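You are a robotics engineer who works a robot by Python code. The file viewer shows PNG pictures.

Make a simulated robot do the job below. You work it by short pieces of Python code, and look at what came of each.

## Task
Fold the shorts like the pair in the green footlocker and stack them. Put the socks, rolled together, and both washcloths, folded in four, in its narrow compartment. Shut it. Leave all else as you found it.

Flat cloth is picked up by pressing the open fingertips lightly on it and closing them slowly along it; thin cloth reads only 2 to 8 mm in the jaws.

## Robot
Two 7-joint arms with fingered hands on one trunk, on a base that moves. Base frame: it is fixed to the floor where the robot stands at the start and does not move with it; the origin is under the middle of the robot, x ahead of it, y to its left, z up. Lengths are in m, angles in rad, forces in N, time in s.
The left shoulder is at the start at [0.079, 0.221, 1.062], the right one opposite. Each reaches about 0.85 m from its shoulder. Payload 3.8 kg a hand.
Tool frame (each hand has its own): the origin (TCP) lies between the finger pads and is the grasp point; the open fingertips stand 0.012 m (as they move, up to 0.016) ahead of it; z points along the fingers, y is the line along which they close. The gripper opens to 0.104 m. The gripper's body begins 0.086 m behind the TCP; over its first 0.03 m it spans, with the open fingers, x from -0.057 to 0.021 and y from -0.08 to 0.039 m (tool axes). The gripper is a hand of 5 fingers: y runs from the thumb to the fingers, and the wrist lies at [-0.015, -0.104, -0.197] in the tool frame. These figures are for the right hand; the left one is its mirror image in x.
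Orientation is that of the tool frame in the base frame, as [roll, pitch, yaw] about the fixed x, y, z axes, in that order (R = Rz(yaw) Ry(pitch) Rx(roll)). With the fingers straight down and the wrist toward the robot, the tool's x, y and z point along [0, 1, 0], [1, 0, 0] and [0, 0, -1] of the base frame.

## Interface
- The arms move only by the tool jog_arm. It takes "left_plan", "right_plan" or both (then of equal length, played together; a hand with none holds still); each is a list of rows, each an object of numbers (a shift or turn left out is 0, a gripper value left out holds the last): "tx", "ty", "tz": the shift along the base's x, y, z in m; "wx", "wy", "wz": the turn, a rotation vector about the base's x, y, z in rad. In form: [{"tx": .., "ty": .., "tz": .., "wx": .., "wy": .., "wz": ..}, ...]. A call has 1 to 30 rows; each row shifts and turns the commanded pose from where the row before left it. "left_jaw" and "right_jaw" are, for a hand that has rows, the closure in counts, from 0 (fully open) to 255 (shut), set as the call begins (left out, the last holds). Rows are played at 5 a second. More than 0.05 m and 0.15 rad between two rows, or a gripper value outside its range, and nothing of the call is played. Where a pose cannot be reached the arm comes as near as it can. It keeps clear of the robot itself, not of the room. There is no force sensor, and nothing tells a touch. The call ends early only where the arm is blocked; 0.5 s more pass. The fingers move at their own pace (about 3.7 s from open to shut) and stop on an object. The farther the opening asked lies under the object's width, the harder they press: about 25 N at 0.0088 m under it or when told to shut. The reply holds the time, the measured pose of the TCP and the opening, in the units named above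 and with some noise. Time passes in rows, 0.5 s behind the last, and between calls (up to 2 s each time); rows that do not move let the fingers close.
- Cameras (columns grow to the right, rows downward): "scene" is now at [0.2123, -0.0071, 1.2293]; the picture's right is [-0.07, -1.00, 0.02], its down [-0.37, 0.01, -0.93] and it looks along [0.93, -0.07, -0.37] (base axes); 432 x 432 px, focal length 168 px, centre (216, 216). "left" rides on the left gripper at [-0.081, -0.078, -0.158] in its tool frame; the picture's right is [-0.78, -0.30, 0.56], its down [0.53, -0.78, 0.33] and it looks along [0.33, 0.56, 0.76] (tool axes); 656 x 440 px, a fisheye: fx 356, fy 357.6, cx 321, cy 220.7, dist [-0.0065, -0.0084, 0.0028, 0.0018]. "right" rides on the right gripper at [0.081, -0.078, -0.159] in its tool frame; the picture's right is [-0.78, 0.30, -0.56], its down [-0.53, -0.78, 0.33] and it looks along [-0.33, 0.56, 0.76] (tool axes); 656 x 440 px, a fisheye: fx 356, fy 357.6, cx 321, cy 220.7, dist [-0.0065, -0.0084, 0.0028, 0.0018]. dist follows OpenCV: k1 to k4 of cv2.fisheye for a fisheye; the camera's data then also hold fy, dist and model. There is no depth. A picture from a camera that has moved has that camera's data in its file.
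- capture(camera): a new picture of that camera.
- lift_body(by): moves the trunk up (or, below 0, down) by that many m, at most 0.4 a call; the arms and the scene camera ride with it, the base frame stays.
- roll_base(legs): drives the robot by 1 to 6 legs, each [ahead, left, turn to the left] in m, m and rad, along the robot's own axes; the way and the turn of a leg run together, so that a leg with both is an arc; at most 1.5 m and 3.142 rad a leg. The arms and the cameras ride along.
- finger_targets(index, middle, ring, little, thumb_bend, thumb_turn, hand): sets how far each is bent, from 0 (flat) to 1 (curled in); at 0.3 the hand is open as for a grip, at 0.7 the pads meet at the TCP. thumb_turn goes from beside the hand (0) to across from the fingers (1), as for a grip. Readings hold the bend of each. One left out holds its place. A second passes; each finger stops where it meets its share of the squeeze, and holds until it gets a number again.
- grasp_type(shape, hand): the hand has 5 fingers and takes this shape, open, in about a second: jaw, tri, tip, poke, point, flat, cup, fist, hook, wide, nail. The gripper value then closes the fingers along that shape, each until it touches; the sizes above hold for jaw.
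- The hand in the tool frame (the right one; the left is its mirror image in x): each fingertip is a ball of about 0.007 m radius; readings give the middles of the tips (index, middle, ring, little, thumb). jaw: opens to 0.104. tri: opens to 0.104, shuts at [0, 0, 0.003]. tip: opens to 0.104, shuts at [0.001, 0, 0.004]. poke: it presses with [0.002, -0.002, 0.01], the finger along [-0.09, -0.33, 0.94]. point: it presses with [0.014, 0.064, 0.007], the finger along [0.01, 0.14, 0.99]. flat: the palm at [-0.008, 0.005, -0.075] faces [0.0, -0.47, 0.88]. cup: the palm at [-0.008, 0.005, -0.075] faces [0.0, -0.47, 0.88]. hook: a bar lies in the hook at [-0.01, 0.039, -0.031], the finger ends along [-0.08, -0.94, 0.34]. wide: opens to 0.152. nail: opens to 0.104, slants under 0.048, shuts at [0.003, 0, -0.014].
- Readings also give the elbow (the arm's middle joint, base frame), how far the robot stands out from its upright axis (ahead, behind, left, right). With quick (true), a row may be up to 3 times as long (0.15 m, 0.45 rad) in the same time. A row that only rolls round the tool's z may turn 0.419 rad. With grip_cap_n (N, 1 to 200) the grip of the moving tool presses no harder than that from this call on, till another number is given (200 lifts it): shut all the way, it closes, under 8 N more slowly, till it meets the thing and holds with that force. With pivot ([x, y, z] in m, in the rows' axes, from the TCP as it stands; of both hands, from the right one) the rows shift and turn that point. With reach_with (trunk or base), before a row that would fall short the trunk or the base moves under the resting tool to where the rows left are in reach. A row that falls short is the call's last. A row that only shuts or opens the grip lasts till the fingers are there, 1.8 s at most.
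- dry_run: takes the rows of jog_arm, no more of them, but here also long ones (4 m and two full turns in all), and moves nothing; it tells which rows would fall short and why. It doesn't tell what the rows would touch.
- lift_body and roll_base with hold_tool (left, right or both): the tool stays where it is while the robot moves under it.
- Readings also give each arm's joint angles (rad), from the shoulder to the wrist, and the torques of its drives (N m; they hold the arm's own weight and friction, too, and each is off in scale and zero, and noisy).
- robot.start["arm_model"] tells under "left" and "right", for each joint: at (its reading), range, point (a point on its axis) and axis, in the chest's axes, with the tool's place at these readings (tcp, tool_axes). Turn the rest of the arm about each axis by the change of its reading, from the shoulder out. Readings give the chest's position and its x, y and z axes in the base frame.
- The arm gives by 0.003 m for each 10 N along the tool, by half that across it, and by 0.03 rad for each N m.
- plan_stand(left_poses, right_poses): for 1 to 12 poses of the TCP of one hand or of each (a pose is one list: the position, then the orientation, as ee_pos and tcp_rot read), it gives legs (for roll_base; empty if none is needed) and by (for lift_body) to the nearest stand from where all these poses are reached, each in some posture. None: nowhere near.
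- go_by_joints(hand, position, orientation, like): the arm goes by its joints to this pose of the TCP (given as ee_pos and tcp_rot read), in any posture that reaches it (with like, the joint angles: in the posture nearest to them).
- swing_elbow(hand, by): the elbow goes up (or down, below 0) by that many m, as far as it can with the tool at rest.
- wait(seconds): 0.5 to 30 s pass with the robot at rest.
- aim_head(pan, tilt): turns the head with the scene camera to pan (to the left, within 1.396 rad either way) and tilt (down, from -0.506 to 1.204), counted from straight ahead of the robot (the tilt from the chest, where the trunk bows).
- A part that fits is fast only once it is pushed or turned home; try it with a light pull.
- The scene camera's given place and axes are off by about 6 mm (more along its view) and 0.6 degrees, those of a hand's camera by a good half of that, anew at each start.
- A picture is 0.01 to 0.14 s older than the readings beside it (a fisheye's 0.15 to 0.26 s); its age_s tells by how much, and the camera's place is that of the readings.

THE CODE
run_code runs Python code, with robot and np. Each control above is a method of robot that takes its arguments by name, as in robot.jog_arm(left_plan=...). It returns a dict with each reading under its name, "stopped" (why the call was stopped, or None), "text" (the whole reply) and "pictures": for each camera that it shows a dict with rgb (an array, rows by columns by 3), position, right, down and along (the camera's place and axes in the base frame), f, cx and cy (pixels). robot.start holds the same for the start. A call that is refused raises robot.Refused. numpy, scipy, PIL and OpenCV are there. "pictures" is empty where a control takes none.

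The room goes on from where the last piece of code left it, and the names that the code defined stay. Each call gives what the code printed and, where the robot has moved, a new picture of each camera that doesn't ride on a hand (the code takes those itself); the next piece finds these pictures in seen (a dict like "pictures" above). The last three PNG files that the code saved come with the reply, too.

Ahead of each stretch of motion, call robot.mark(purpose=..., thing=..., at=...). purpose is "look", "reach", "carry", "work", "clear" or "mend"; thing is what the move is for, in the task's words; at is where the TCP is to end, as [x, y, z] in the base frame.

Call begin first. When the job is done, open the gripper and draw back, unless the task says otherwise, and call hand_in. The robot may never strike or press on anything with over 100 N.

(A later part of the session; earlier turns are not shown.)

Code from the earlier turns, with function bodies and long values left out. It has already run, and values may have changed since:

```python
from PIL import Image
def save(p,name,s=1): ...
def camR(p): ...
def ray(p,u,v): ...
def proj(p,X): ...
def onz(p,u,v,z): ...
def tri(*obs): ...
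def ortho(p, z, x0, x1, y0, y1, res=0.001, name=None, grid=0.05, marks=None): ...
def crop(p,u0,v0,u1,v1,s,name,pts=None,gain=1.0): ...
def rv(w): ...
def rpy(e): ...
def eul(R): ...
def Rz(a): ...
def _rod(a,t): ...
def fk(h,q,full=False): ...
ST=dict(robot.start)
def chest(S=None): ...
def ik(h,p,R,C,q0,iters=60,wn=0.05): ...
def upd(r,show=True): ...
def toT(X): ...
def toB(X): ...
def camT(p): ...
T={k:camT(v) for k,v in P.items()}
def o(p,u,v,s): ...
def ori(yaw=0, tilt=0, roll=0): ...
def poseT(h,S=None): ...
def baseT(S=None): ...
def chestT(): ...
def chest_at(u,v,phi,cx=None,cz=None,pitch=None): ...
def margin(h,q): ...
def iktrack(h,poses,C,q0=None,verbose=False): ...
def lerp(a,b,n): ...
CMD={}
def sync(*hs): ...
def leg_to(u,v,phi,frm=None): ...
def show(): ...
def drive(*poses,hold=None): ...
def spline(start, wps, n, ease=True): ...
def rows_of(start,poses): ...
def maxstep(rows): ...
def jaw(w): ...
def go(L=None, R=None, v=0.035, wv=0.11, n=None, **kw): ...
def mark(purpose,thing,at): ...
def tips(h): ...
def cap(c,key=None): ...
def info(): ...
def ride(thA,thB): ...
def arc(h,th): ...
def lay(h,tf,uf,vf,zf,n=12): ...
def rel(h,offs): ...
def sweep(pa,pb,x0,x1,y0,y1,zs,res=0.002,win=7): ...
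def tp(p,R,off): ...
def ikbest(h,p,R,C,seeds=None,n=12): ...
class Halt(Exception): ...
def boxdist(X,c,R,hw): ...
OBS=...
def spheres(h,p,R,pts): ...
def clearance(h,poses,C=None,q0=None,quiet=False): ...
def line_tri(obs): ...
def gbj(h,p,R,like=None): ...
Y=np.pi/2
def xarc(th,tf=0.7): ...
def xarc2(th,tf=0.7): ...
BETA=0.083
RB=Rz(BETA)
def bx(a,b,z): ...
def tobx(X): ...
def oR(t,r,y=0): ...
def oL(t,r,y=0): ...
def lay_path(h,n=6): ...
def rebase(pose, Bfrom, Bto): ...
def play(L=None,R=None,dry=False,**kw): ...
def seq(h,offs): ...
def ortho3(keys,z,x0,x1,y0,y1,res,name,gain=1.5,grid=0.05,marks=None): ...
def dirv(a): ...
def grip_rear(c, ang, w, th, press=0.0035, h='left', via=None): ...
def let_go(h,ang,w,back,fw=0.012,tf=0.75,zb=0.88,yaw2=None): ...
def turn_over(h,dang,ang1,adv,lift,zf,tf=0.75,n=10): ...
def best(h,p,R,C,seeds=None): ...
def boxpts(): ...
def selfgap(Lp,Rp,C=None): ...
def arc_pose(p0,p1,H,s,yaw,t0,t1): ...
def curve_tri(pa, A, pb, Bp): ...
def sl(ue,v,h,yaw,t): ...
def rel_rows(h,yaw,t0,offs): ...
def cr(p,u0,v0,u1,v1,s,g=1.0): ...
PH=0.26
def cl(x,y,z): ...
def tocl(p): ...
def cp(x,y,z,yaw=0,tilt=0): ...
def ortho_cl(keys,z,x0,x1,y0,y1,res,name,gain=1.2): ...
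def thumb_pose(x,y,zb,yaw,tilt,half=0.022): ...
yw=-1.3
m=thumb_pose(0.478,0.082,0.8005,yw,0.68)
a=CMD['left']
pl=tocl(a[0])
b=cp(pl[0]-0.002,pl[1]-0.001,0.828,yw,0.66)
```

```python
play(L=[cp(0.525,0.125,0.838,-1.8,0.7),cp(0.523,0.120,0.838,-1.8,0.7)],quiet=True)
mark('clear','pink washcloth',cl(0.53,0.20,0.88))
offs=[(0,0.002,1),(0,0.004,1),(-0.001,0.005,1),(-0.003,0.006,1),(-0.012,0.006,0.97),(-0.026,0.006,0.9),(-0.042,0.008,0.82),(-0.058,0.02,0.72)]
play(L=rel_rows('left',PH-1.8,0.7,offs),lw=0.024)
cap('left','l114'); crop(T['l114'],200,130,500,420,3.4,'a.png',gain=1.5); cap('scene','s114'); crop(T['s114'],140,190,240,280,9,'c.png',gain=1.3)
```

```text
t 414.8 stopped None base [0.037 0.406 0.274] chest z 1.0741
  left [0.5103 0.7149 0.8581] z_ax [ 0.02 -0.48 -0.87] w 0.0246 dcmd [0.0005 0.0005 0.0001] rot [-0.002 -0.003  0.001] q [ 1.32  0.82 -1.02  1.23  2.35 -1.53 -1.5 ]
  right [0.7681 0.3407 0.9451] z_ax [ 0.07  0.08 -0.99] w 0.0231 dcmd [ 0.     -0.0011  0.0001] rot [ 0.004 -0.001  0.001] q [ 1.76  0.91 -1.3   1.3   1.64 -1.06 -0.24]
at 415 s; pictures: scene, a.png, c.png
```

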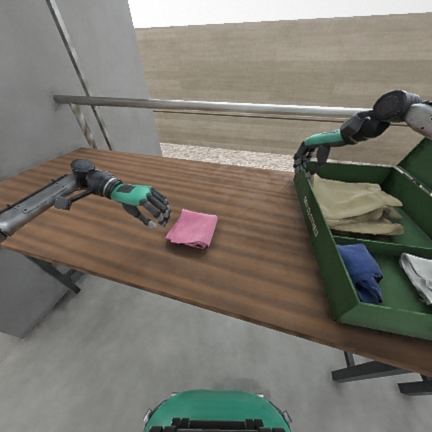

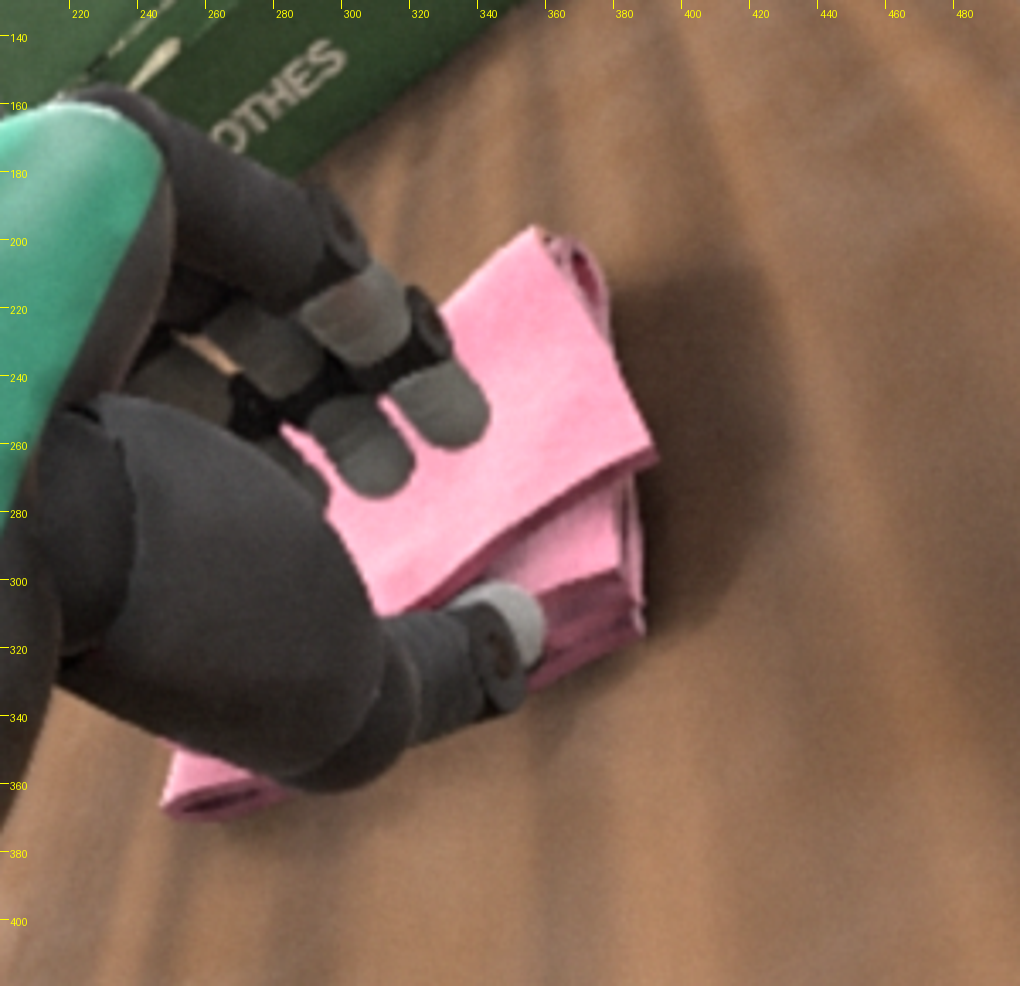

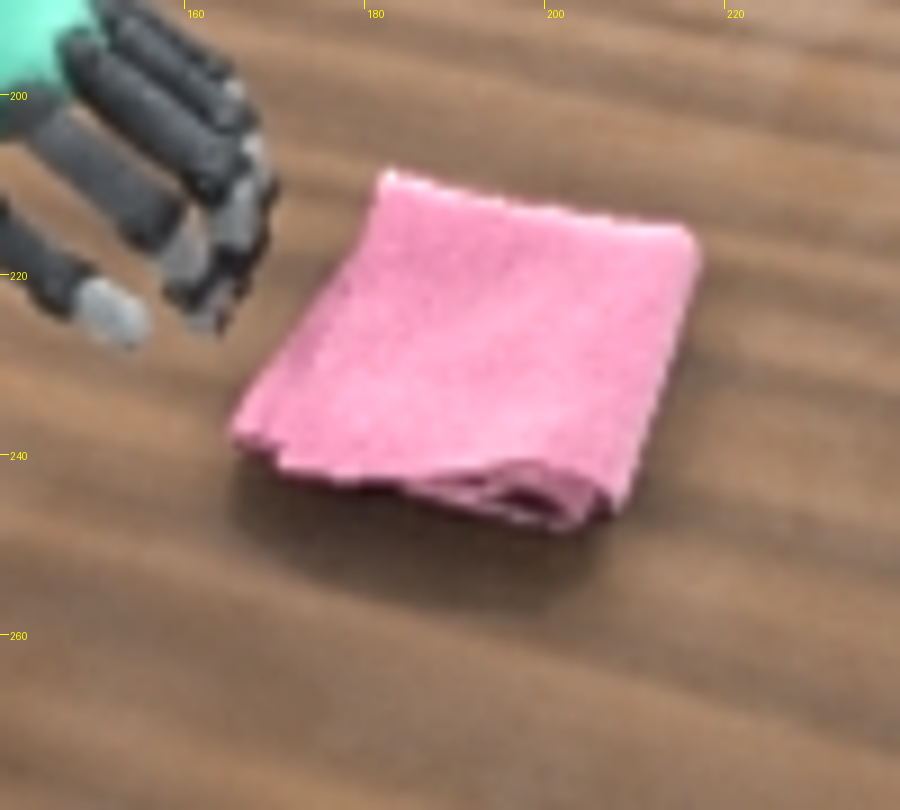

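```python
ortho3(['s114','l114'],0.82,0.44,0.68,0.52,0.76,0.0004,'a.png',gain=1.2)
print({k:robot.start[k] for k in robot.start if k not in('pictures','text','arm_model')})
W=Image.new('RGB',(1500,1000))
W.paste(cr(T['s86'],295,30,365,75,10,1.2),(0,0)); W.paste(cr(T['r76'],590,145,656,200,9,1.0),(720,0)); W.paste(cr(T['l80'],170,55,235,115,8,1.0),(0,470)); W.paste(cr(T['l79'],35,0,105,60,8,1.0),(720,500)); W.save('b.png')
crop(T['s87'],300,100,432,260,6,'c.png')
```

```text
{'stopped': None, 't': 0.0, 'left_ee_pos': [0.5181, 0.2846, 1.2727], 'left_tcp_rot': [-3.14, -0.005, 1.564], 'left_gripper_width': 0.1037, 'left_shape': 'jaw', 'left_bend': [0.3, 0.3, 0.3, 0.3, 0.3, 0.97], 'left_fingertips': [[-0.0064, 0.0588, 0.0032], [0.0112, 0.0593, 0.0034], [0.028, 0.0604, -0.0006], [0.0425, 0.0574, -0.0192], [-0.0003, -0.0588, 0.0027]], 'left_joint angles': [2.36, 0.756, -1.014, 1.276, 1.34, -2.009, 0.44], 'left_joint torques': [10.71, -3.33, 2.38, 0.11, -0.45, 0.61, 0.14], 'left_elbow': [0.268, 0.4028, 1.194], 'right_ee_pos': [0.4777, -0.2043, 1.2048], 'right_tcp_rot': [-3.135, 0.005, 1.574], 'right_gripper_width': 0.1035, 'right_shape': 'jaw', 'right_bend': [0.3, 0.3, 0.3, 0.3, 0.3, 0.97], 'right_fingertips': [[0.007, 0.0583, 0.0028], [-0.0112, 0.0591, 0.0045], [-0.0281, 0.0585, -0.0009], [-0.043, 0.0573, -0.0192], [-0.0002, -0.0579, 0.0016]], 'right_joint angles': [2.196, 0.813, -0.955, 1.717, -1.7, 2.014, -2.328], 'right_joint torques': [16.8, -2.33, 6.37, -2.07, -0.35, -0.54, 0.1], 'right_elbow': [0.276, -0.4172, 1.1588], 'trunk travel left (down, up)': [-0.15, 0.306], 'robot x, y, heading': [-0.0056, 0.0028, -0.001], 'stands out': [0.59, 0.32, 0.48, 0.5], 'chest position': [0.0408, 0.0, 1.0716], 'chest axes': [[0.97, 0.0, -0.243], [0.0, 1.0, 0.0], [0.243, 0.0, 0.97]], 'head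 pan, tilt': [-0.073, 0.136]}
at 415 s; pictures: a.png, b.png, c.png
```

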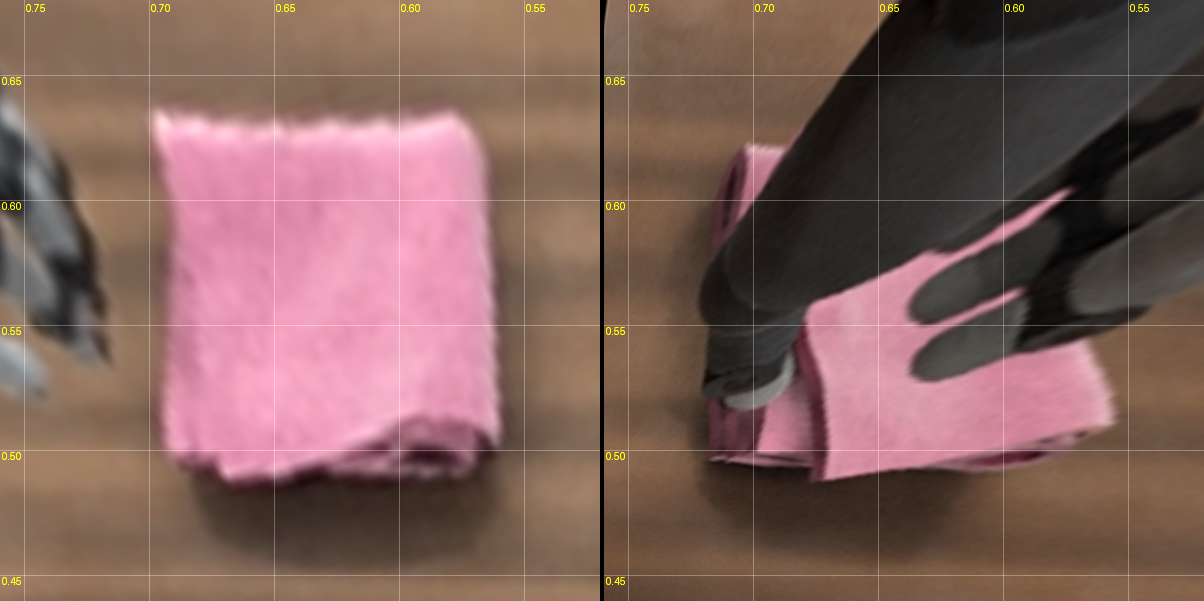

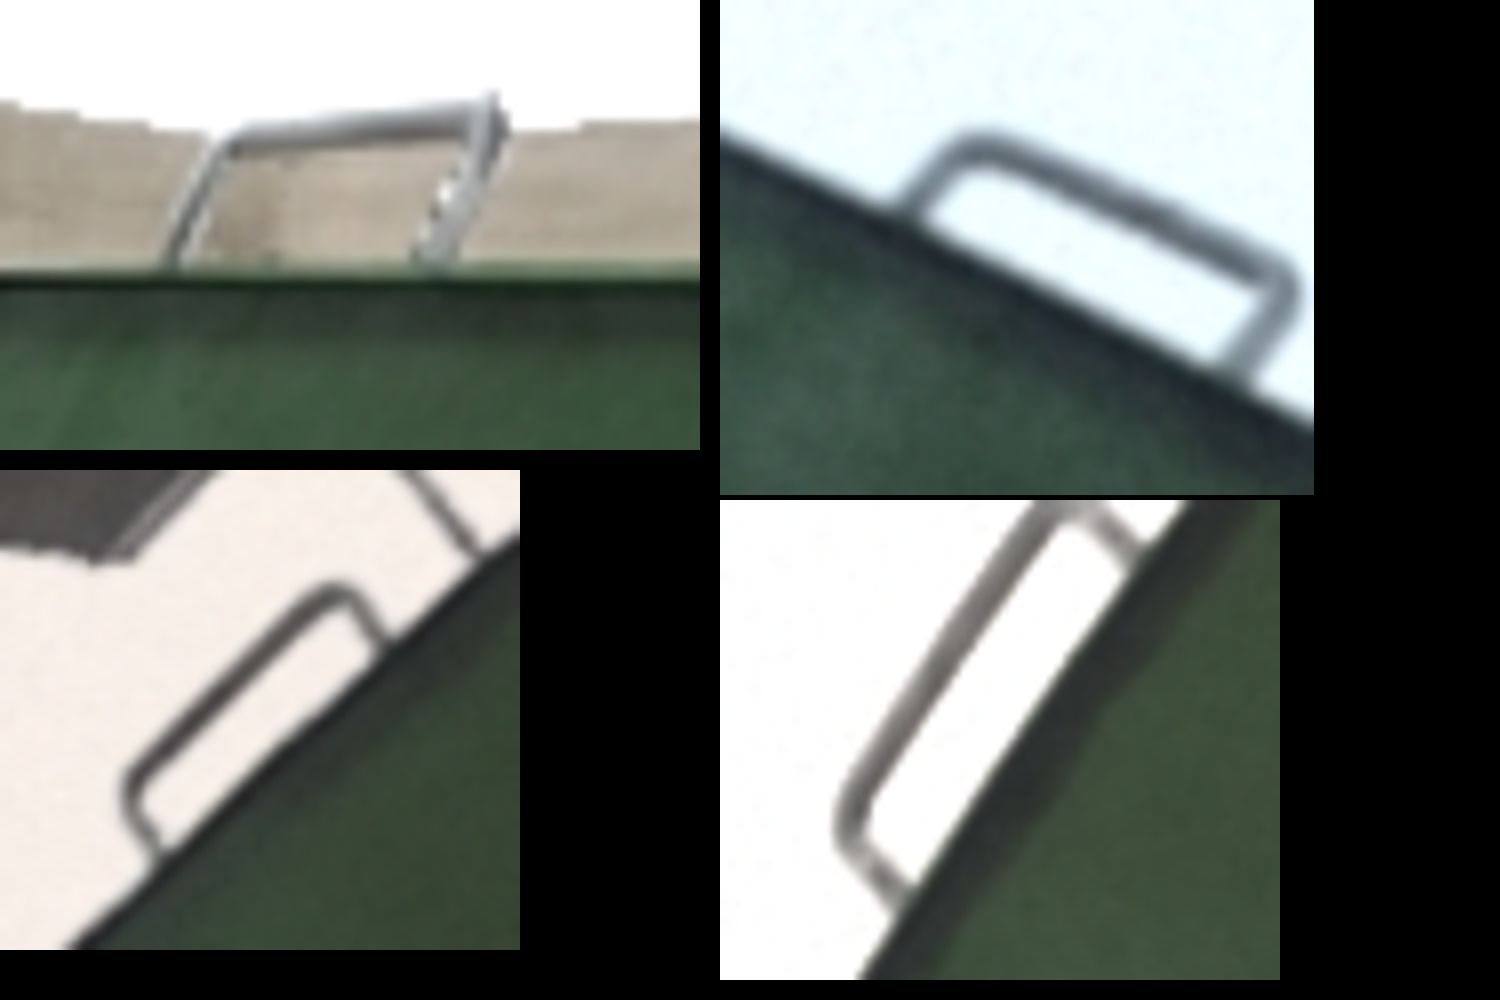

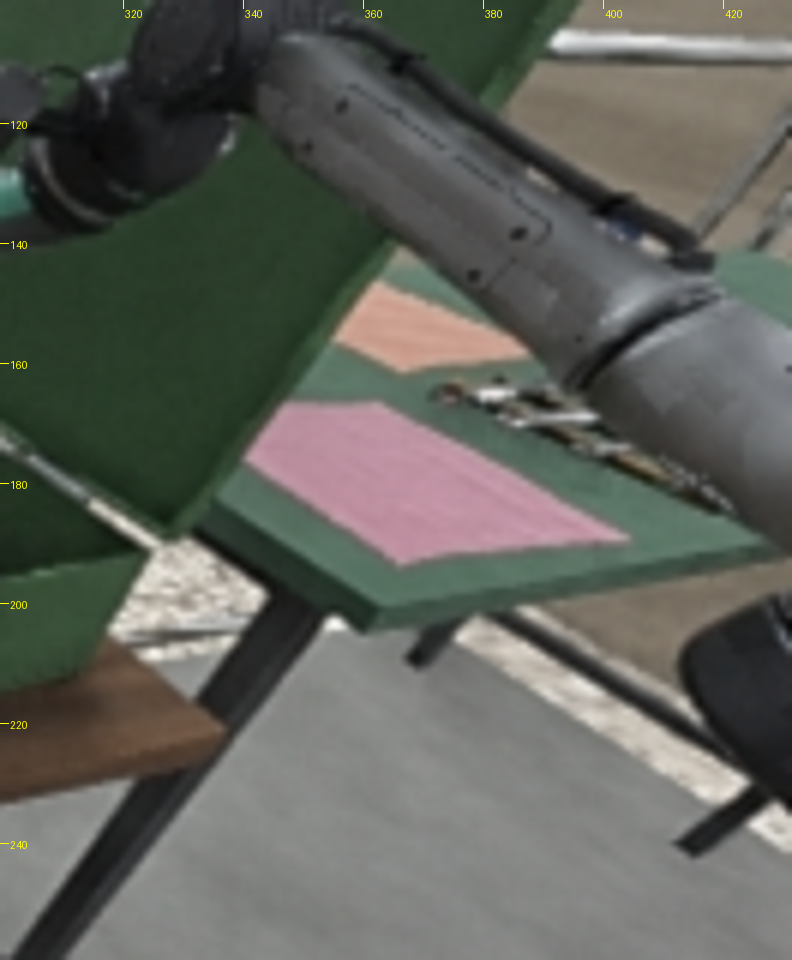

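```python
far=tri((T['s86'],317.5,44),(T['r76'],618,160.5),(T['l80'],185.5,94.5),(T['l79'],50.5,41))
near=tri((T['s86'],344.5,40.5),(T['r76'],653,175),(T['l80'],212.5,69.5),(T['l79'],77.5,-0.5))
print('far',far,tobx(far[0]).round(4)); print('near',near,tobx(near[0]).round(4))
f2=tri((T['s86'],311.5,57),(T['r76'],610,169),(T['l80'],189.5,103),(T['l79'],57.5,50)); print('leg at edge',tobx(f2[0]).round(4),f2[1])
for z in (0.75,0.8,0.85): print(z,onz(T['s87'],361,200,z).round(3),onz(T['s87'],430,190,z).round(3),onz(T['s66'],420,211,z).round(3))
```

```text
far (array([ 0.7749, -0.1215,  1.2692]), [0.0092, 0.0137, 0.0041, 0.0075]) [ 0.0454 -0.2371  1.2692]
near (array([ 0.673 , -0.1324,  1.2718]), [0.0098, 0.0139, 0.0031, 0.0076]) [-0.0571 -0.2395  1.2718]
leg at edge [ 0.0468 -0.2307  1.2387] [0.0076, 0.0121, 0.0039, 0.0057]
0.75 [ 0.508 -0.478  0.75 ] [ 0.501 -1.016  0.75 ] [ 0.499 -0.475  0.75 ]
0.8 [ 0.46  -0.376  0.8  ] [ 0.453 -0.853  0.8  ] [ 0.462 -0.378  0.8  ]
0.85 [ 0.411 -0.273  0.85 ] [ 0.406 -0.69   0.85 ] [ 0.425 -0.28   0.85 ]
at 415 s; pictures: none, as the robot has not moved
```

```python
HB,HZ=-0.178,0.89
def bar(th,L=0.385,n=0.005,a=0.0): return bx(a,HB+L*np.cos(th)-n*np.sin(th),HZ+L*np.sin(th)+n*np.cos(th))
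def lidpose(th,tilt,deep=0.016,a=-0.008,**k):
    R=ori(yaw=-Y+BETA,tilt=tilt); return (bar(th,a=a,**k)+R[:,2]*deep,R)
TH0=np.radians(99)
def lid_obs(th):
    Rl=RB@rv([th,0,0]); return (bx(0,HB,HZ)+Rl@np.array([0,0.178,0.015]),Rl,np.array([0.286,0.178,0.015]))
place=[(bx(-0.19,-0.05,0.97),ori(yaw=-Y+BETA,tilt=0.0)),(bx(-0.19,-0.108,0.855),ori(yaw=-Y+BETA,tilt=0.12))]
def evalstand(B,t0,t1,dz=0):
    C=chest_at(*B); C=(C[0]+[0,0,dz],C[1])
    q=np.array([1.7,0.1,-1.3,1.0,1.8,-1.2,-0.6]); out=[]
    for p,R in place:
        q,ep,er,pts=ik('left',p,R,C,q,iters=100); out.append((margin('left',q).min(),ep))
    ths=np.linspace(TH0,0,10); cl_=9; ms=[]
    pre=lerp(place[0],lidpose(TH0,t0),5)
    for p,R in pre: q,ep,er,pts=ik('left',p,R,C,q,iters=60)
    for th in ths:
        p,R=lidpose(th,t0+(t1-t0)*(1-th/TH0)); q,ep,er,pts=ik('left',p,R,C,q,iters=80); ms.append((margin('left',q).min(),ep))
        for c,r_,nm in spheres('left',p,R,pts):
            if nm in('knuckles','hand'): continue
            cl_=min(cl_,boxdist(c,*lid_obs(th))-r_,boxdist(c,*OBS['table'])-r_)
    return np.round([min(o[0] for o in out),max(o[1] for o in out),min(m[0] for m in ms),max(m[1] for m in ms),cl_],3),q.round(1)
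for B in [(0.12,0.22,-0.6),(0.13,0.12,-0.5),(0.15,0.10,-0.3),(0.15,0.05,-0.7),(0.16,0.15,-0.8),(0.14,0.0,-0.4)]:
    for t0,t1 in [(0.6,0.9),(0.9,0.9),(1.1,1.0)]:
        print(B,t0,t1,*evalstand(B,t0,t1))
```

```text
(0.12, 0.22, -0.6) 0.6 0.9 [0.259 0.    0.001 0.    0.066] [ 2.4  2.1 -2.3  1.8  2.9 -1.1 -1.7]
(0.12, 0.22, -0.6) 0.9 0.9 [0.259 0.    0.    0.    0.066] [ 2.4  2.1 -2.3  1.8  2.9 -1.1 -1.7]
(0.12, 0.22, -0.6) 1.1 1.0 [ 0.259  0.     0.449  0.    -0.056] [ 0.   0.5  0.8  1.8  2.2 -1.5 -1.2]
(0.13, 0.12, -0.5) 0.6 0.9 [0.103 0.    0.    0.    0.066] [ 2.4  2.1 -2.3  1.6  2.9 -1.3 -1.7]
(0.13, 0.12, -0.5) 0.9 0.9 [ 0.103  0.     0.267  0.    -0.041] [ 0.1  0.6  0.9  1.6  2.1 -1.7 -1.2]
(0.13, 0.12, -0.5) 1.1 1.0 [ 0.103  0.     0.327  0.    -0.044] [ 0.1  0.6  0.9  1.6  2.2 -1.7 -1.3]
(0.15, 0.1, -0.3) 0.6 0.9 [ 0.166  0.     0.332  0.    -0.008] [ 0.1  0.8  0.5  1.6  2.3 -1.5 -1.3]
(0.15, 0.1, -0.3) 0.9 0.9 [ 0.166  0.     0.442  0.    -0.019] [ 0.2  0.7  0.5  1.6  2.2 -1.6 -1.3]
(0.15, 0.1, -0.3) 1.1 1.0 [ 0.166  0.     0.398  0.    -0.034] [ 0.2  0.7  0.5  1.5  2.2 -1.6 -1.3]
(0.15, 0.05, -0.7) 0.6 0.9 [0.    0.027 0.019 0.    0.054] [ 2.3  2.4 -2.   1.5  2.7 -1.7 -1.6]
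(0.15, 0.05, -0.7) 0.9 0.9 [0.    0.027 0.009 0.    0.049] [ 2.4  2.4 -1.9  1.5  2.7 -1.7 -1.6]
(0.15, 0.05, -0.7) 1.1 1.0 [0.    0.027 0.003 0.    0.039] [ 2.5  2.5 -2.   1.4  2.7 -1.7 -1.6]
(0.16, 0.15, -0.8) 0.6 0.9 [0.    0.019 0.    0.    0.066] [ 2.1  2.5 -2.   1.8  2.8 -1.4 -1.7]
(0.16, 0.15, -0.8) 0.9 0.9 [0.    0.019 0.    0.    0.066] [ 2.1  2.5 -2.   1.8  2.8 -1.4 -1.7]
(0.16, 0.15, -0.8) 1.1 1.0 [0.    0.019 0.    0.003 0.045] [ 2.2  2.6 -2.   1.7  2.9 -1.4 -1.7]
(0.14, 0.0, -0.4) 0.6 0.9 [ 0.     0.003  0.056  0.    -0.008] [ 0.2  0.8  0.9  1.2  2.1 -2.  -1.3]
(0.14, 0.0, -0.4) 0.9 0.9 [ 0.     0.003  0.065  0.    -0.007] [ 0.2  0.8  0.8  1.2  2.1 -1.9 -1.3]
(0.14, 0.0, -0.4) 1.1 1.0 [ 0.     0.003  0.058  0.    -0.012] [ 0.3  0.7  0.8  1.2  2.2 -1.9 -1.3]
at 415 s; pictures: none, as the robot has not moved
```

```python
def lidpose(th,tilt,deep=0.016,a=-0.015,yaw=-1.2,**k):
    R=ori(yaw=yaw,tilt=tilt); return (bar(th,a=a,**k)+R[:,2]*deep,R)
def evalstand(B,t0,t1,dz=0,verbose=False):
    C=chest_at(*B); C=(C[0]+[0,0,dz],C[1])
    q=np.array([1.7,0.1,-1.3,1.0,1.8,-1.2,-0.6]); out=[]
    for p,R in place:
        q,ep,er,pts=ik('left',p,R,C,q,iters=100); out.append((margin('left',q).min(),ep))
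    ths=np.linspace(TH0,0,12); cl_=9; ms=[]
    for p,R in lerp(place[0],lidpose(TH0,t0),6): q,ep,er,pts=ik('left',p,R,C,q,iters=40)
    for th in ths:
        p,R=lidpose(th,t0+(t1-t0)*(1-th/TH0)); q,ep,er,pts=ik('left',p,R,C,q,iters=40); ms.append((margin('left',q).min(),ep,abs(q[5])))
        if verbose: print(round(np.degrees(th)),q.round(2),pts[3].round(2),round(ep,3))
        for c,r_,nm in spheres('left',p,R,pts):
            if nm in('knuckles','hand'): continue
            cl_=min(cl_,boxdist(c,*lid_obs(th))-r_,boxdist(c,*OBS['table'])-r_)
    return np.round([min(o[0] for o in out),max(o[1] for o in out),min(m[0] for m in ms),max(m[1] for m in ms),min(m[2] for m in ms),cl_],3),q.round(1)
res=[]
for B in [(0.12,0.22,-0.2),(0.12,0.15,-0.1),(0.12,0.15,-0.3),(0.08,0.15,-0.3),(0.12,0.25,-0.4),(0.08,0.22,-0.45),(0.14,0.25,0),(0.1,0.08,-0.1)]:
  for dz in (0,0.1):
    for t0,t1 in [(0.65,0.9)]:
        print(B,dz,*evalstand(B,t0,t1,dz))
```

```text
(0.12, 0.22, -0.2) 0 [ 0.618  0.     0.02   0.003  0.853 -0.018] [ 0.3  0.7  0.1  1.9  2.  -0.9 -1.1]
(0.12, 0.22, -0.2) 0.1 [0.563 0.    0.294 0.    0.551 0.066] [ 0.2  0.7 -0.1  1.7  2.3 -0.8 -1.5]
(0.12, 0.15, -0.1) 0 [0.534 0.    0.198 0.    0.902 0.008] [ 0.4  0.8  0.   1.7  2.2 -1.  -1.2]
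(0.12, 0.15, -0.1) 0.1 [0.478 0.    0.376 0.    0.769 0.066] [ 0.3  0.7 -0.1  1.5  2.2 -1.1 -1.5]
(0.12, 0.15, -0.3) 0 [0.353 0.    0.    0.006 0.605 0.075] [ 2.6  1.9 -2.6  1.9  2.9 -0.8 -1.7]
(0.12, 0.15, -0.3) 0.1 [0.293 0.    0.    0.037 0.52  0.091] [ 2.4  1.9 -2.6  1.9  2.9 -0.7 -1.8]
(0.08, 0.15, -0.3) 0 [0.481 0.    0.471 0.    0.818 0.017] [ 0.1  0.8  0.3  1.7  2.2 -1.1 -1.3]
(0.08, 0.15, -0.3) 0.1 [0.424 0.    0.341 0.    0.662 0.066] [ 0.1  0.8  0.2  1.5  2.3 -1.1 -1.6]
(0.12, 0.25, -0.4) 0 [0.515 0.    0.    0.007 0.372 0.078] [ 2.6  1.9 -2.6  2.1  2.9 -0.5 -1.7]
(0.12, 0.25, -0.4) 0.1 [0.459 0.    0.    0.039 0.263 0.091] [ 2.4  1.9 -2.6  2.1  2.9 -0.4 -1.8]
(0.08, 0.22, -0.45) 0 [0.502 0.    0.    0.003 0.517 0.07 ] [ 2.6  2.  -2.6  1.9  2.9 -0.7 -1.7]
(0.08, 0.22, -0.45) 0.1 [0.446 0.    0.    0.036 0.413 0.091] [ 2.5  2.  -2.6  1.9  2.9 -0.6 -1.8]
(0.14, 0.25, 0) 0 [0.404 0.    0.    0.035 0.479 0.034] [ 0.8  0.9 -0.7  1.8  2.4 -0.6 -1.3]
(0.14, 0.25, 0) 0.1 [0.393 0.    0.    0.019 0.327 0.066] [ 0.6  0.7 -0.6  1.6  2.3 -0.7 -1.6]
(0.1, 0.08, -0.1) 0 [0.469 0.    0.408 0.    0.966 0.017] [ 0.5  0.8  0.1  1.5  2.2 -1.2 -1.3]
(0.1, 0.08, -0.1) 0.1 [0.412 0.    0.56  0.    0.821 0.066] [ 0.4  0.7 -0.   1.3  2.2 -1.3 -1.6]
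at 415 s; pictures: none, as the robot has not moved
```

```python
ys=-Y+0.05
pre=(np.array([0.553,0.584,0.872]),ori(yaw=ys,tilt=-0.12))
mark('reach','pink washcloth',[0.553,0.582,0.8165])
Lp=spline(CMD['left'],[(np.array([0.53,0.67,0.885]),ori(yaw=ys,tilt=0.25)),pre],12); Lp+=[Lp[-1]]*6
Rp_=spline(CMD['right'],[(np.array([0.56,0.27,0.955]),ori(yaw=1.0,tilt=0.15)),(np.array([0.42,0.20,0.955]),ori(yaw=1.2,tilt=0.25)),(np.array([0.31,0.10,0.95]),ori(yaw=1.3,tilt=0.35))],18)
print(selfgap(Lp,Rp_)); play(L=Lp,R=Rp_,dry=True)
for x in iktrack('right',Rp_,chestT())[::2]: print(x[0].round(2),x[3][3].round(2),x[3][5].round(2))
```

```text
(0.276, 7, 'tips', 'tips')
left near: {} ikerr 0.000 margin 0.47 qend [ 1.56  0.46 -1.16  1.4   1.71 -1.5  -0.91]
right near: {'lid': (0.059, 'elbow')} ikerr 0.022 margin 0.00 qend [ 2.65  2.57 -1.6   2.29  2.29 -1.94 -0.83]
{'left_plan': array([0.018, 0.079]), 'right_plan': array([0.045, 0.064])}
every row is in reach
left fingertips at the last pose, as now bent (base frame): [[0.441, 0.653, 0.866], [0.457, 0.657, 0.866], [0.473, 0.659, 0.87], [0.489, 0.66, 0.882], [0.438, 0.692, 0.872]]
right fingertips at the last pose, as now bent (base frame): [[0.283, 0.171, 0.952], [0.3, 0.169, 0.952], [0.317, 0.167, 0.955], [0.331, 0.163, 0.968], [0.286, 0.135, 0.941]]
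[ 1.74  0.95 -1.28  1.37  1.63 -1.06 -0.21] [0.42 0.06 1.06] [0.69 0.23 1.13]
[ 1.7   1.06 -1.22  1.54  1.62 -1.07 -0.17] [0.4  0.03 1.06] [0.65 0.22 1.13]
[ 1.64  1.23 -1.17  1.77  1.66 -1.05 -0.14] [ 0.36 -0.01  1.05] [0.61 0.2  1.13]
[ 1.57  1.48 -1.11  2.03  1.77 -1.   -0.16] [ 0.3  -0.05  1.06] [0.54 0.17 1.14]
[ 1.55  1.83 -1.12  2.28  2.04 -0.9  -0.39] [ 0.21 -0.08  1.09] [0.47 0.13 1.13]
[ 1.7   2.19 -1.28  2.43  2.35 -0.97 -0.79] [ 0.1  -0.07  1.09] [0.4  0.07 1.12]
[ 1.87  2.47 -1.4   2.46  2.48 -1.2  -1.04] [ 0.03 -0.04  1.06] [0.34 0.02 1.11]
[ 2.35  2.57 -1.57  2.4   2.34 -1.62 -0.92] [ 0.03 -0.02  0.95] [ 0.32 -0.02  1.11]
[ 2.55  2.57 -1.59  2.32  2.31 -1.84 -0.86] [ 0.06 -0.01  0.91] [ 0.31 -0.05  1.12]
at 415 s; pictures: scene
```

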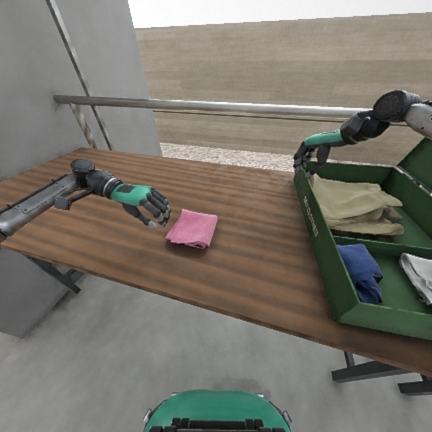

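```python
B0=baseT()
park=(np.r_[B0[:2],0]+Rz(B0[2])@np.array([0.36,-0.37,0])+[0,0,0.96],ori(yaw=B0[2]+0.55,tilt=0.25))
Lp=spline(CMD['left'],[(np.array([0.53,0.67,0.885]),ori(yaw=ys,tilt=0.25)),pre],12); Lp+=[Lp[-1]]*2
Rp_=spline(CMD['right'],[park],14)
w_,res=clearance('right',Rp_); qR=res[-1][0]
legs=[tuple(B0),(0.03,0.36,-0.25),(0.08,0.13,-0.3)]
for a_,b_ in zip(legs[:-1],legs[1:]):
    for s in (0.25,0.5,0.75,1):
        Bs=np.array(a_)+(np.array(b_)-np.array(a_))*s; print(Bs.round(2),end=' '); clearance('right',[rebase(park,B0,Bs)],chest_at(*Bs),q0=qR)
play(L=Lp,R=Rp_,lw=0.05); print(toT(np.array(ST['right_elbow'])))
cap('left','l115'); cap('scene','s115'); save(T['l115'],'b.png',1.5); ortho3(['s115','l115'],0.815,0.44,0.68,0.50,0.74,0.0004,'a.png',gain=1.2)
```

```text
right near: {'lid': (0.059, 'elbow')} ikerr 0.000 margin 0.17 qend [ 1.76  2.27 -1.32  2.35  2.19 -0.9  -0.59]
[0.04 0.39 0.14] right near: {} ikerr 0.000 margin 0.17 qend [ 1.77  2.27 -1.33  2.35  2.19 -0.91 -0.59]
[0.03 0.38 0.01] right near: {} ikerr 0.000 margin 0.17 qend [ 1.77  2.27 -1.33  2.35  2.19 -0.91 -0.59]
[ 0.03  0.37 -0.12] right near: {} ikerr 0.000 margin 0.17 qend [ 1.77  2.27 -1.33  2.35  2.19 -0.91 -0.59]
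[ 0.03  0.36 -0.25] right near: {} ikerr 0.000 margin 0.17 qend [ 1.77  2.27 -1.33  2.35  2.19 -0.91 -0.59]
[ 0.04  0.3  -0.26] right near: {} ikerr 0.000 margin 0.17 qend [ 1.77  2.27 -1.33  2.35  2.19 -0.91 -0.59]
[ 0.06  0.24 -0.28] right near: {} ikerr 0.000 margin 0.17 qend [ 1.77  2.27 -1.33  2.35  2.19 -0.91 -0.59]
[ 0.07  0.19 -0.29] right near: {} ikerr 0.000 margin 0.17 qend [ 1.77  2.27 -1.33  2.35  2.19 -0.91 -0.59]
[ 0.08  0.13 -0.3 ] right near: {} ikerr 0.000 margin 0.17 qend [ 1.77  2.27 -1.33  2.35  2.19 -0.91 -0.59]
t 418.1 stopped None base [0.037 0.406 0.274] chest z 1.0741
  left [0.5535 0.584  0.873 ] z_ax [-0.    0.12 -0.99] w 0.0493 dcmd [0.0005 0.     0.001 ] rot [ 0.001 -0.005 -0.003] q [ 1.68  0.5  -1.32  1.4   1.83 -1.4  -0.93]
  right [0.4835 0.1461 0.9601] z_ax [ 0.17  0.18 -0.97] w 0.0231 dcmd [-0.0003 -0.0007  0.0001] rot [-0.002  0.002  0.   ] q [ 1.85  2.26 -1.37  2.34  2.14 -0.95 -0.56]
[ 0.08201674 -0.06425313  1.065     ]
at 418 s; pictures: scene, b.png, a.png
```

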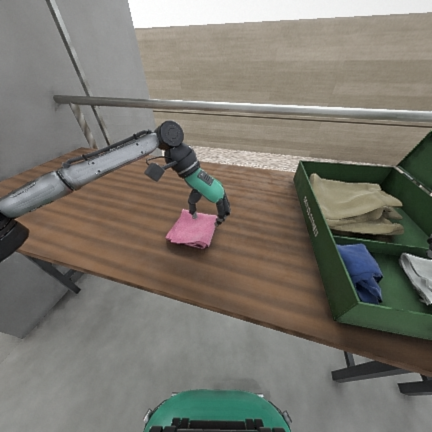

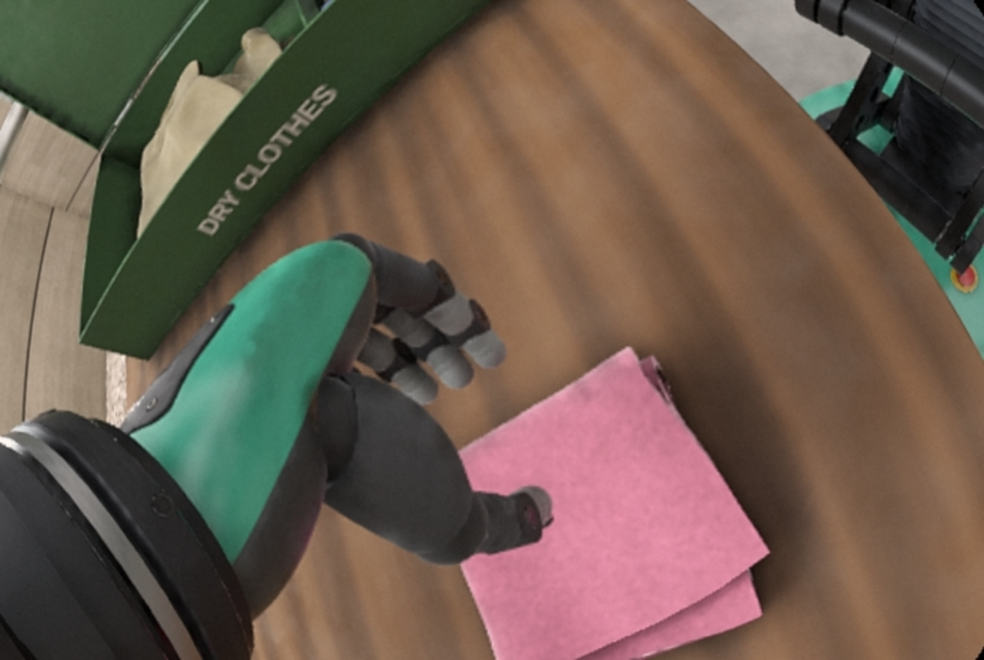

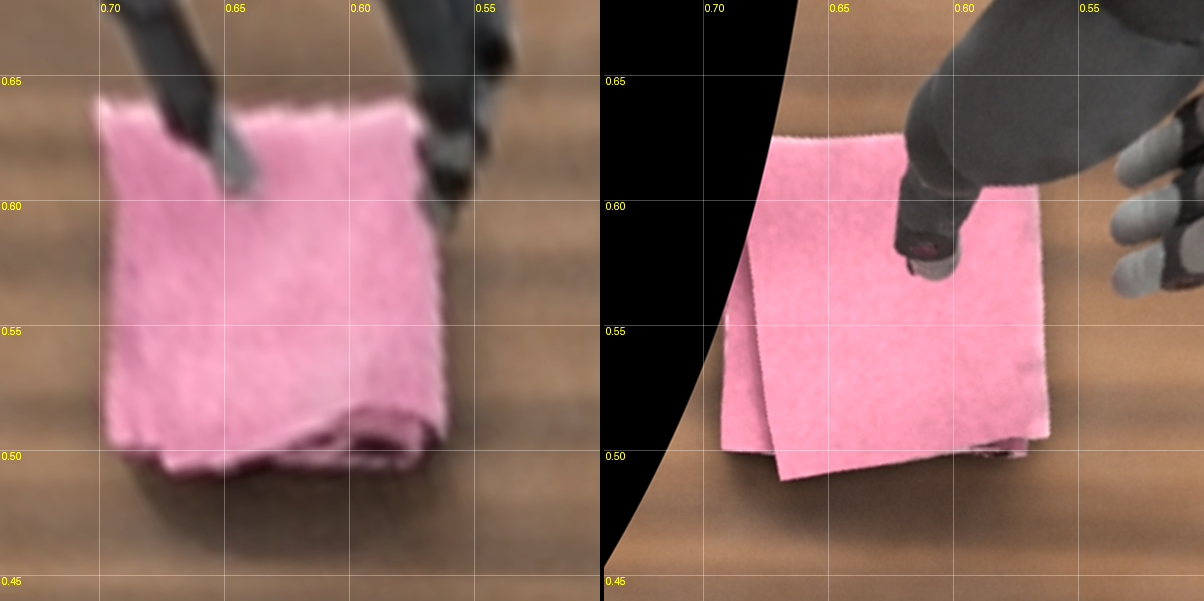

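```python
cap('left','l116'); cap('scene','s116')
save(T['l116'],'l116.png',1.5); save(T['s116'],'s116.png',2)
info()
print(CMD['left'][0], ys)
import inspect
```

```text
left tq [14.76, 0.47, 6.52, 1.45, 0.43, 0.4, 0.13] bend [0.51, 0.51, 0.51, 0.51, 0.51, 1.0] tipz [0.8581 0.8583 0.8625 0.8735 0.8672]
  right tq [0.66, -1.2, 8.22, -2.12, 0.23, 1.17, 0.16] bend [0.61, 0.62, 0.61, 0.61, 0.61, 1.0] tipz [0.954  0.9538 0.9565 0.9695 0.9455]
[0.553 0.584 0.872] -1.5207963267948965
at 418 s; pictures: l116.png, s116.png
```

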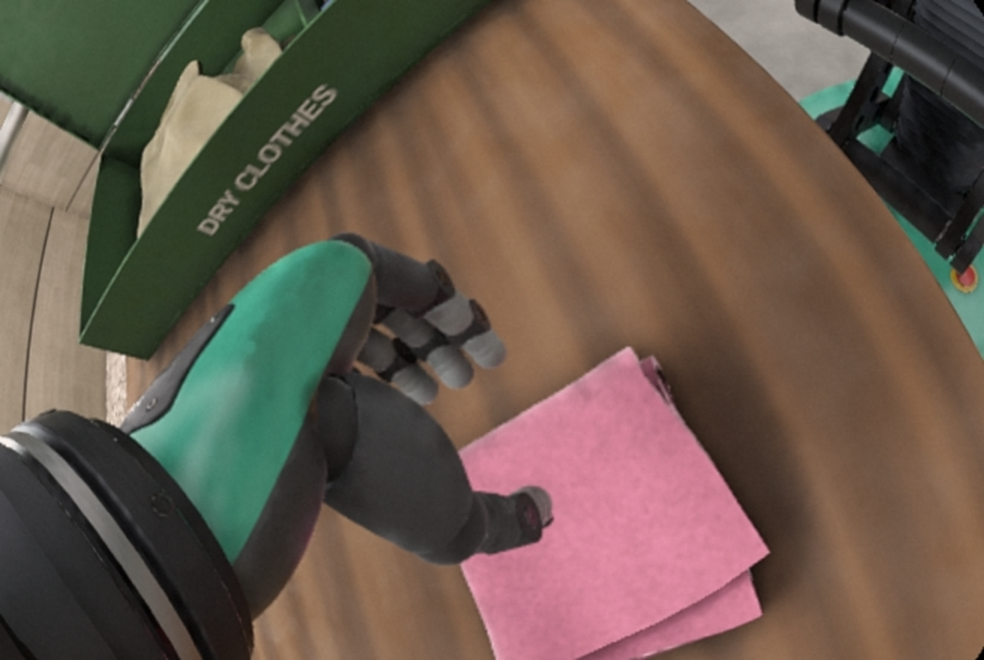

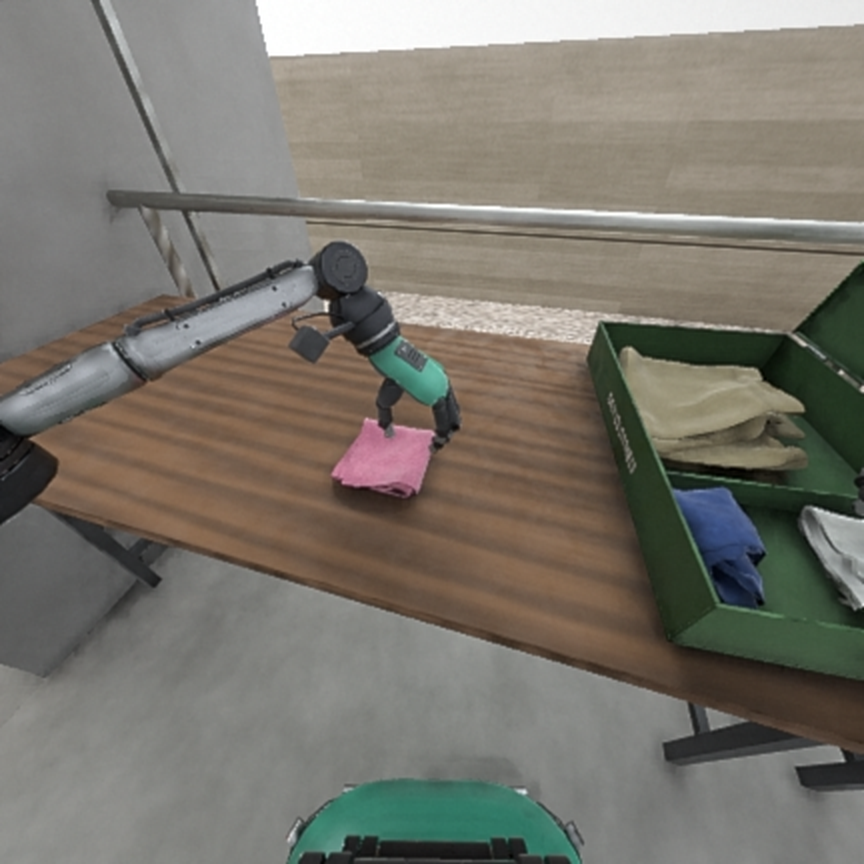

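```python
g=np.array([0.553,0.583,0.8165])
mark('reach','pink washcloth',g)
go(L=[(g,ori(yaw=ys,tilt=-0.2))],v=0.02,quiet=True)
info()
ps=lerp(CMD['left'],(g+[0,0.016,-0.003],ori(yaw=ys,tilt=-0.13)),9); ps+= [ps[-1]]*2
play(L=ps,lw=0)
info()
cap('left','l117'); save(T['l117'],'l117.png',1.5)
```

```text
left tq [13.77, 0.21, 5.89, 1.49, 0.26, 0.23, 0.1] bend [0.51, 0.51, 0.51, 0.51, 0.51, 1.0] tipz [0.8008 0.8007 0.8049 0.8156 0.8146]
  right tq [1.04, -1.03, 7.73, -1.77, 0.3, 1.14, 0.09] bend [0.61, 0.62, 0.61, 0.61, 0.61, 1.0] tipz [0.954  0.9538 0.9565 0.9695 0.9455]
t 422.2 stopped None base [0.037 0.406 0.274] chest z 1.0739
  left [0.5534 0.5994 0.8185] z_ax [-0.    0.14 -0.99] w 0.0 dcmd [0.0004 0.0004 0.005 ] rot [ 0.008 -0.005 -0.003] q [ 1.6   0.52 -1.37  1.39  1.79 -1.34 -1.  ]
  right [0.4831 0.146  0.9601] z_ax [ 0.17  0.18 -0.97] w 0.0231 dcmd [-0.0008 -0.0008  0.0001] rot [-0.002  0.002  0.002] q [ 1.84  2.26 -1.37  2.34  2.14 -0.95 -0.56]
  left tq [11.45, -0.19, 3.36, 1.12, 0.03, 0.35, 0.04] bend [0.7, 0.71, 0.72, 0.72, 0.62, 1.0] tipz [0.8075 0.8074 0.811  0.8235 0.8113]
  right tq [1.21, -1.14, 7.69, -1.9, 0.32, 1.08, 0.12] bend [0.61, 0.62, 0.61, 0.61, 0.61, 1.0] tipz [0.954  0.9538 0.9565 0.9695 0.9455]
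at 422 s; pictures: scene, l117.png
```

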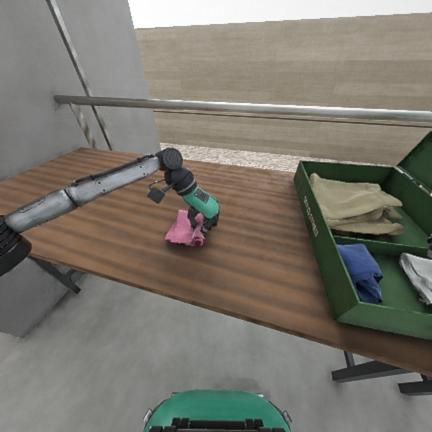

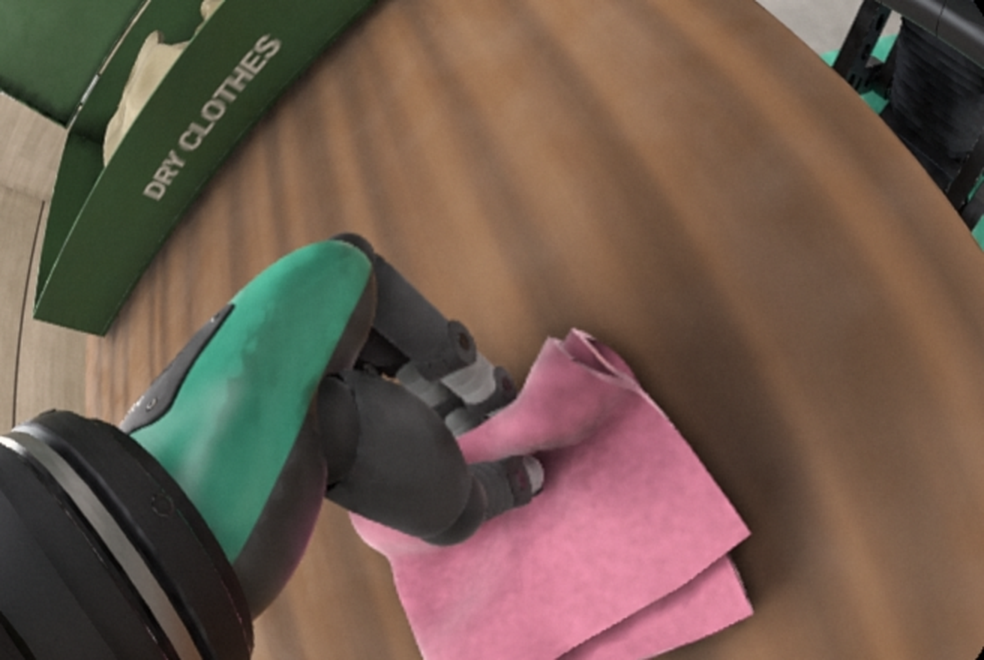

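```python
p0=CMD['left'][0].copy()
mark('carry','pink washcloth',(0.553,0.615,0.93))
go(L=[(p0+[0,0.003,0.03],ori(yaw=ys,tilt=-0.08)),(np.array([0.553,0.615,0.93]),ori(yaw=ys,tilt=0.0))],v=0.022)
cap('left','l118'); cap('scene','s118'); save(T['l118'],'l118.png',1.5); crop(T['s118'],130,130,280,280,6,'s118.png')
```

```text
t 424.5 stopped None base [0.037 0.406 0.274] chest z 1.0736
  left [0.5534 0.6152 0.9306] z_ax [-0.  0. -1.] w 0.0 dcmd [0.0004 0.0002 0.0006] rot [ 0.004  0.    -0.001] q [ 1.71  0.56 -1.22  1.35  1.96 -1.49 -0.99]
  right [0.4839 0.1459 0.9599] z_ax [ 0.16  0.18 -0.97] w 0.0231 dcmd [ 0.0001 -0.0008 -0.0001] rot [-0.001  0.004  0.   ] q [ 1.85  2.26 -1.37  2.34  2.15 -0.95 -0.56]
at 425 s; pictures: scene, l118.png, s118.png
```

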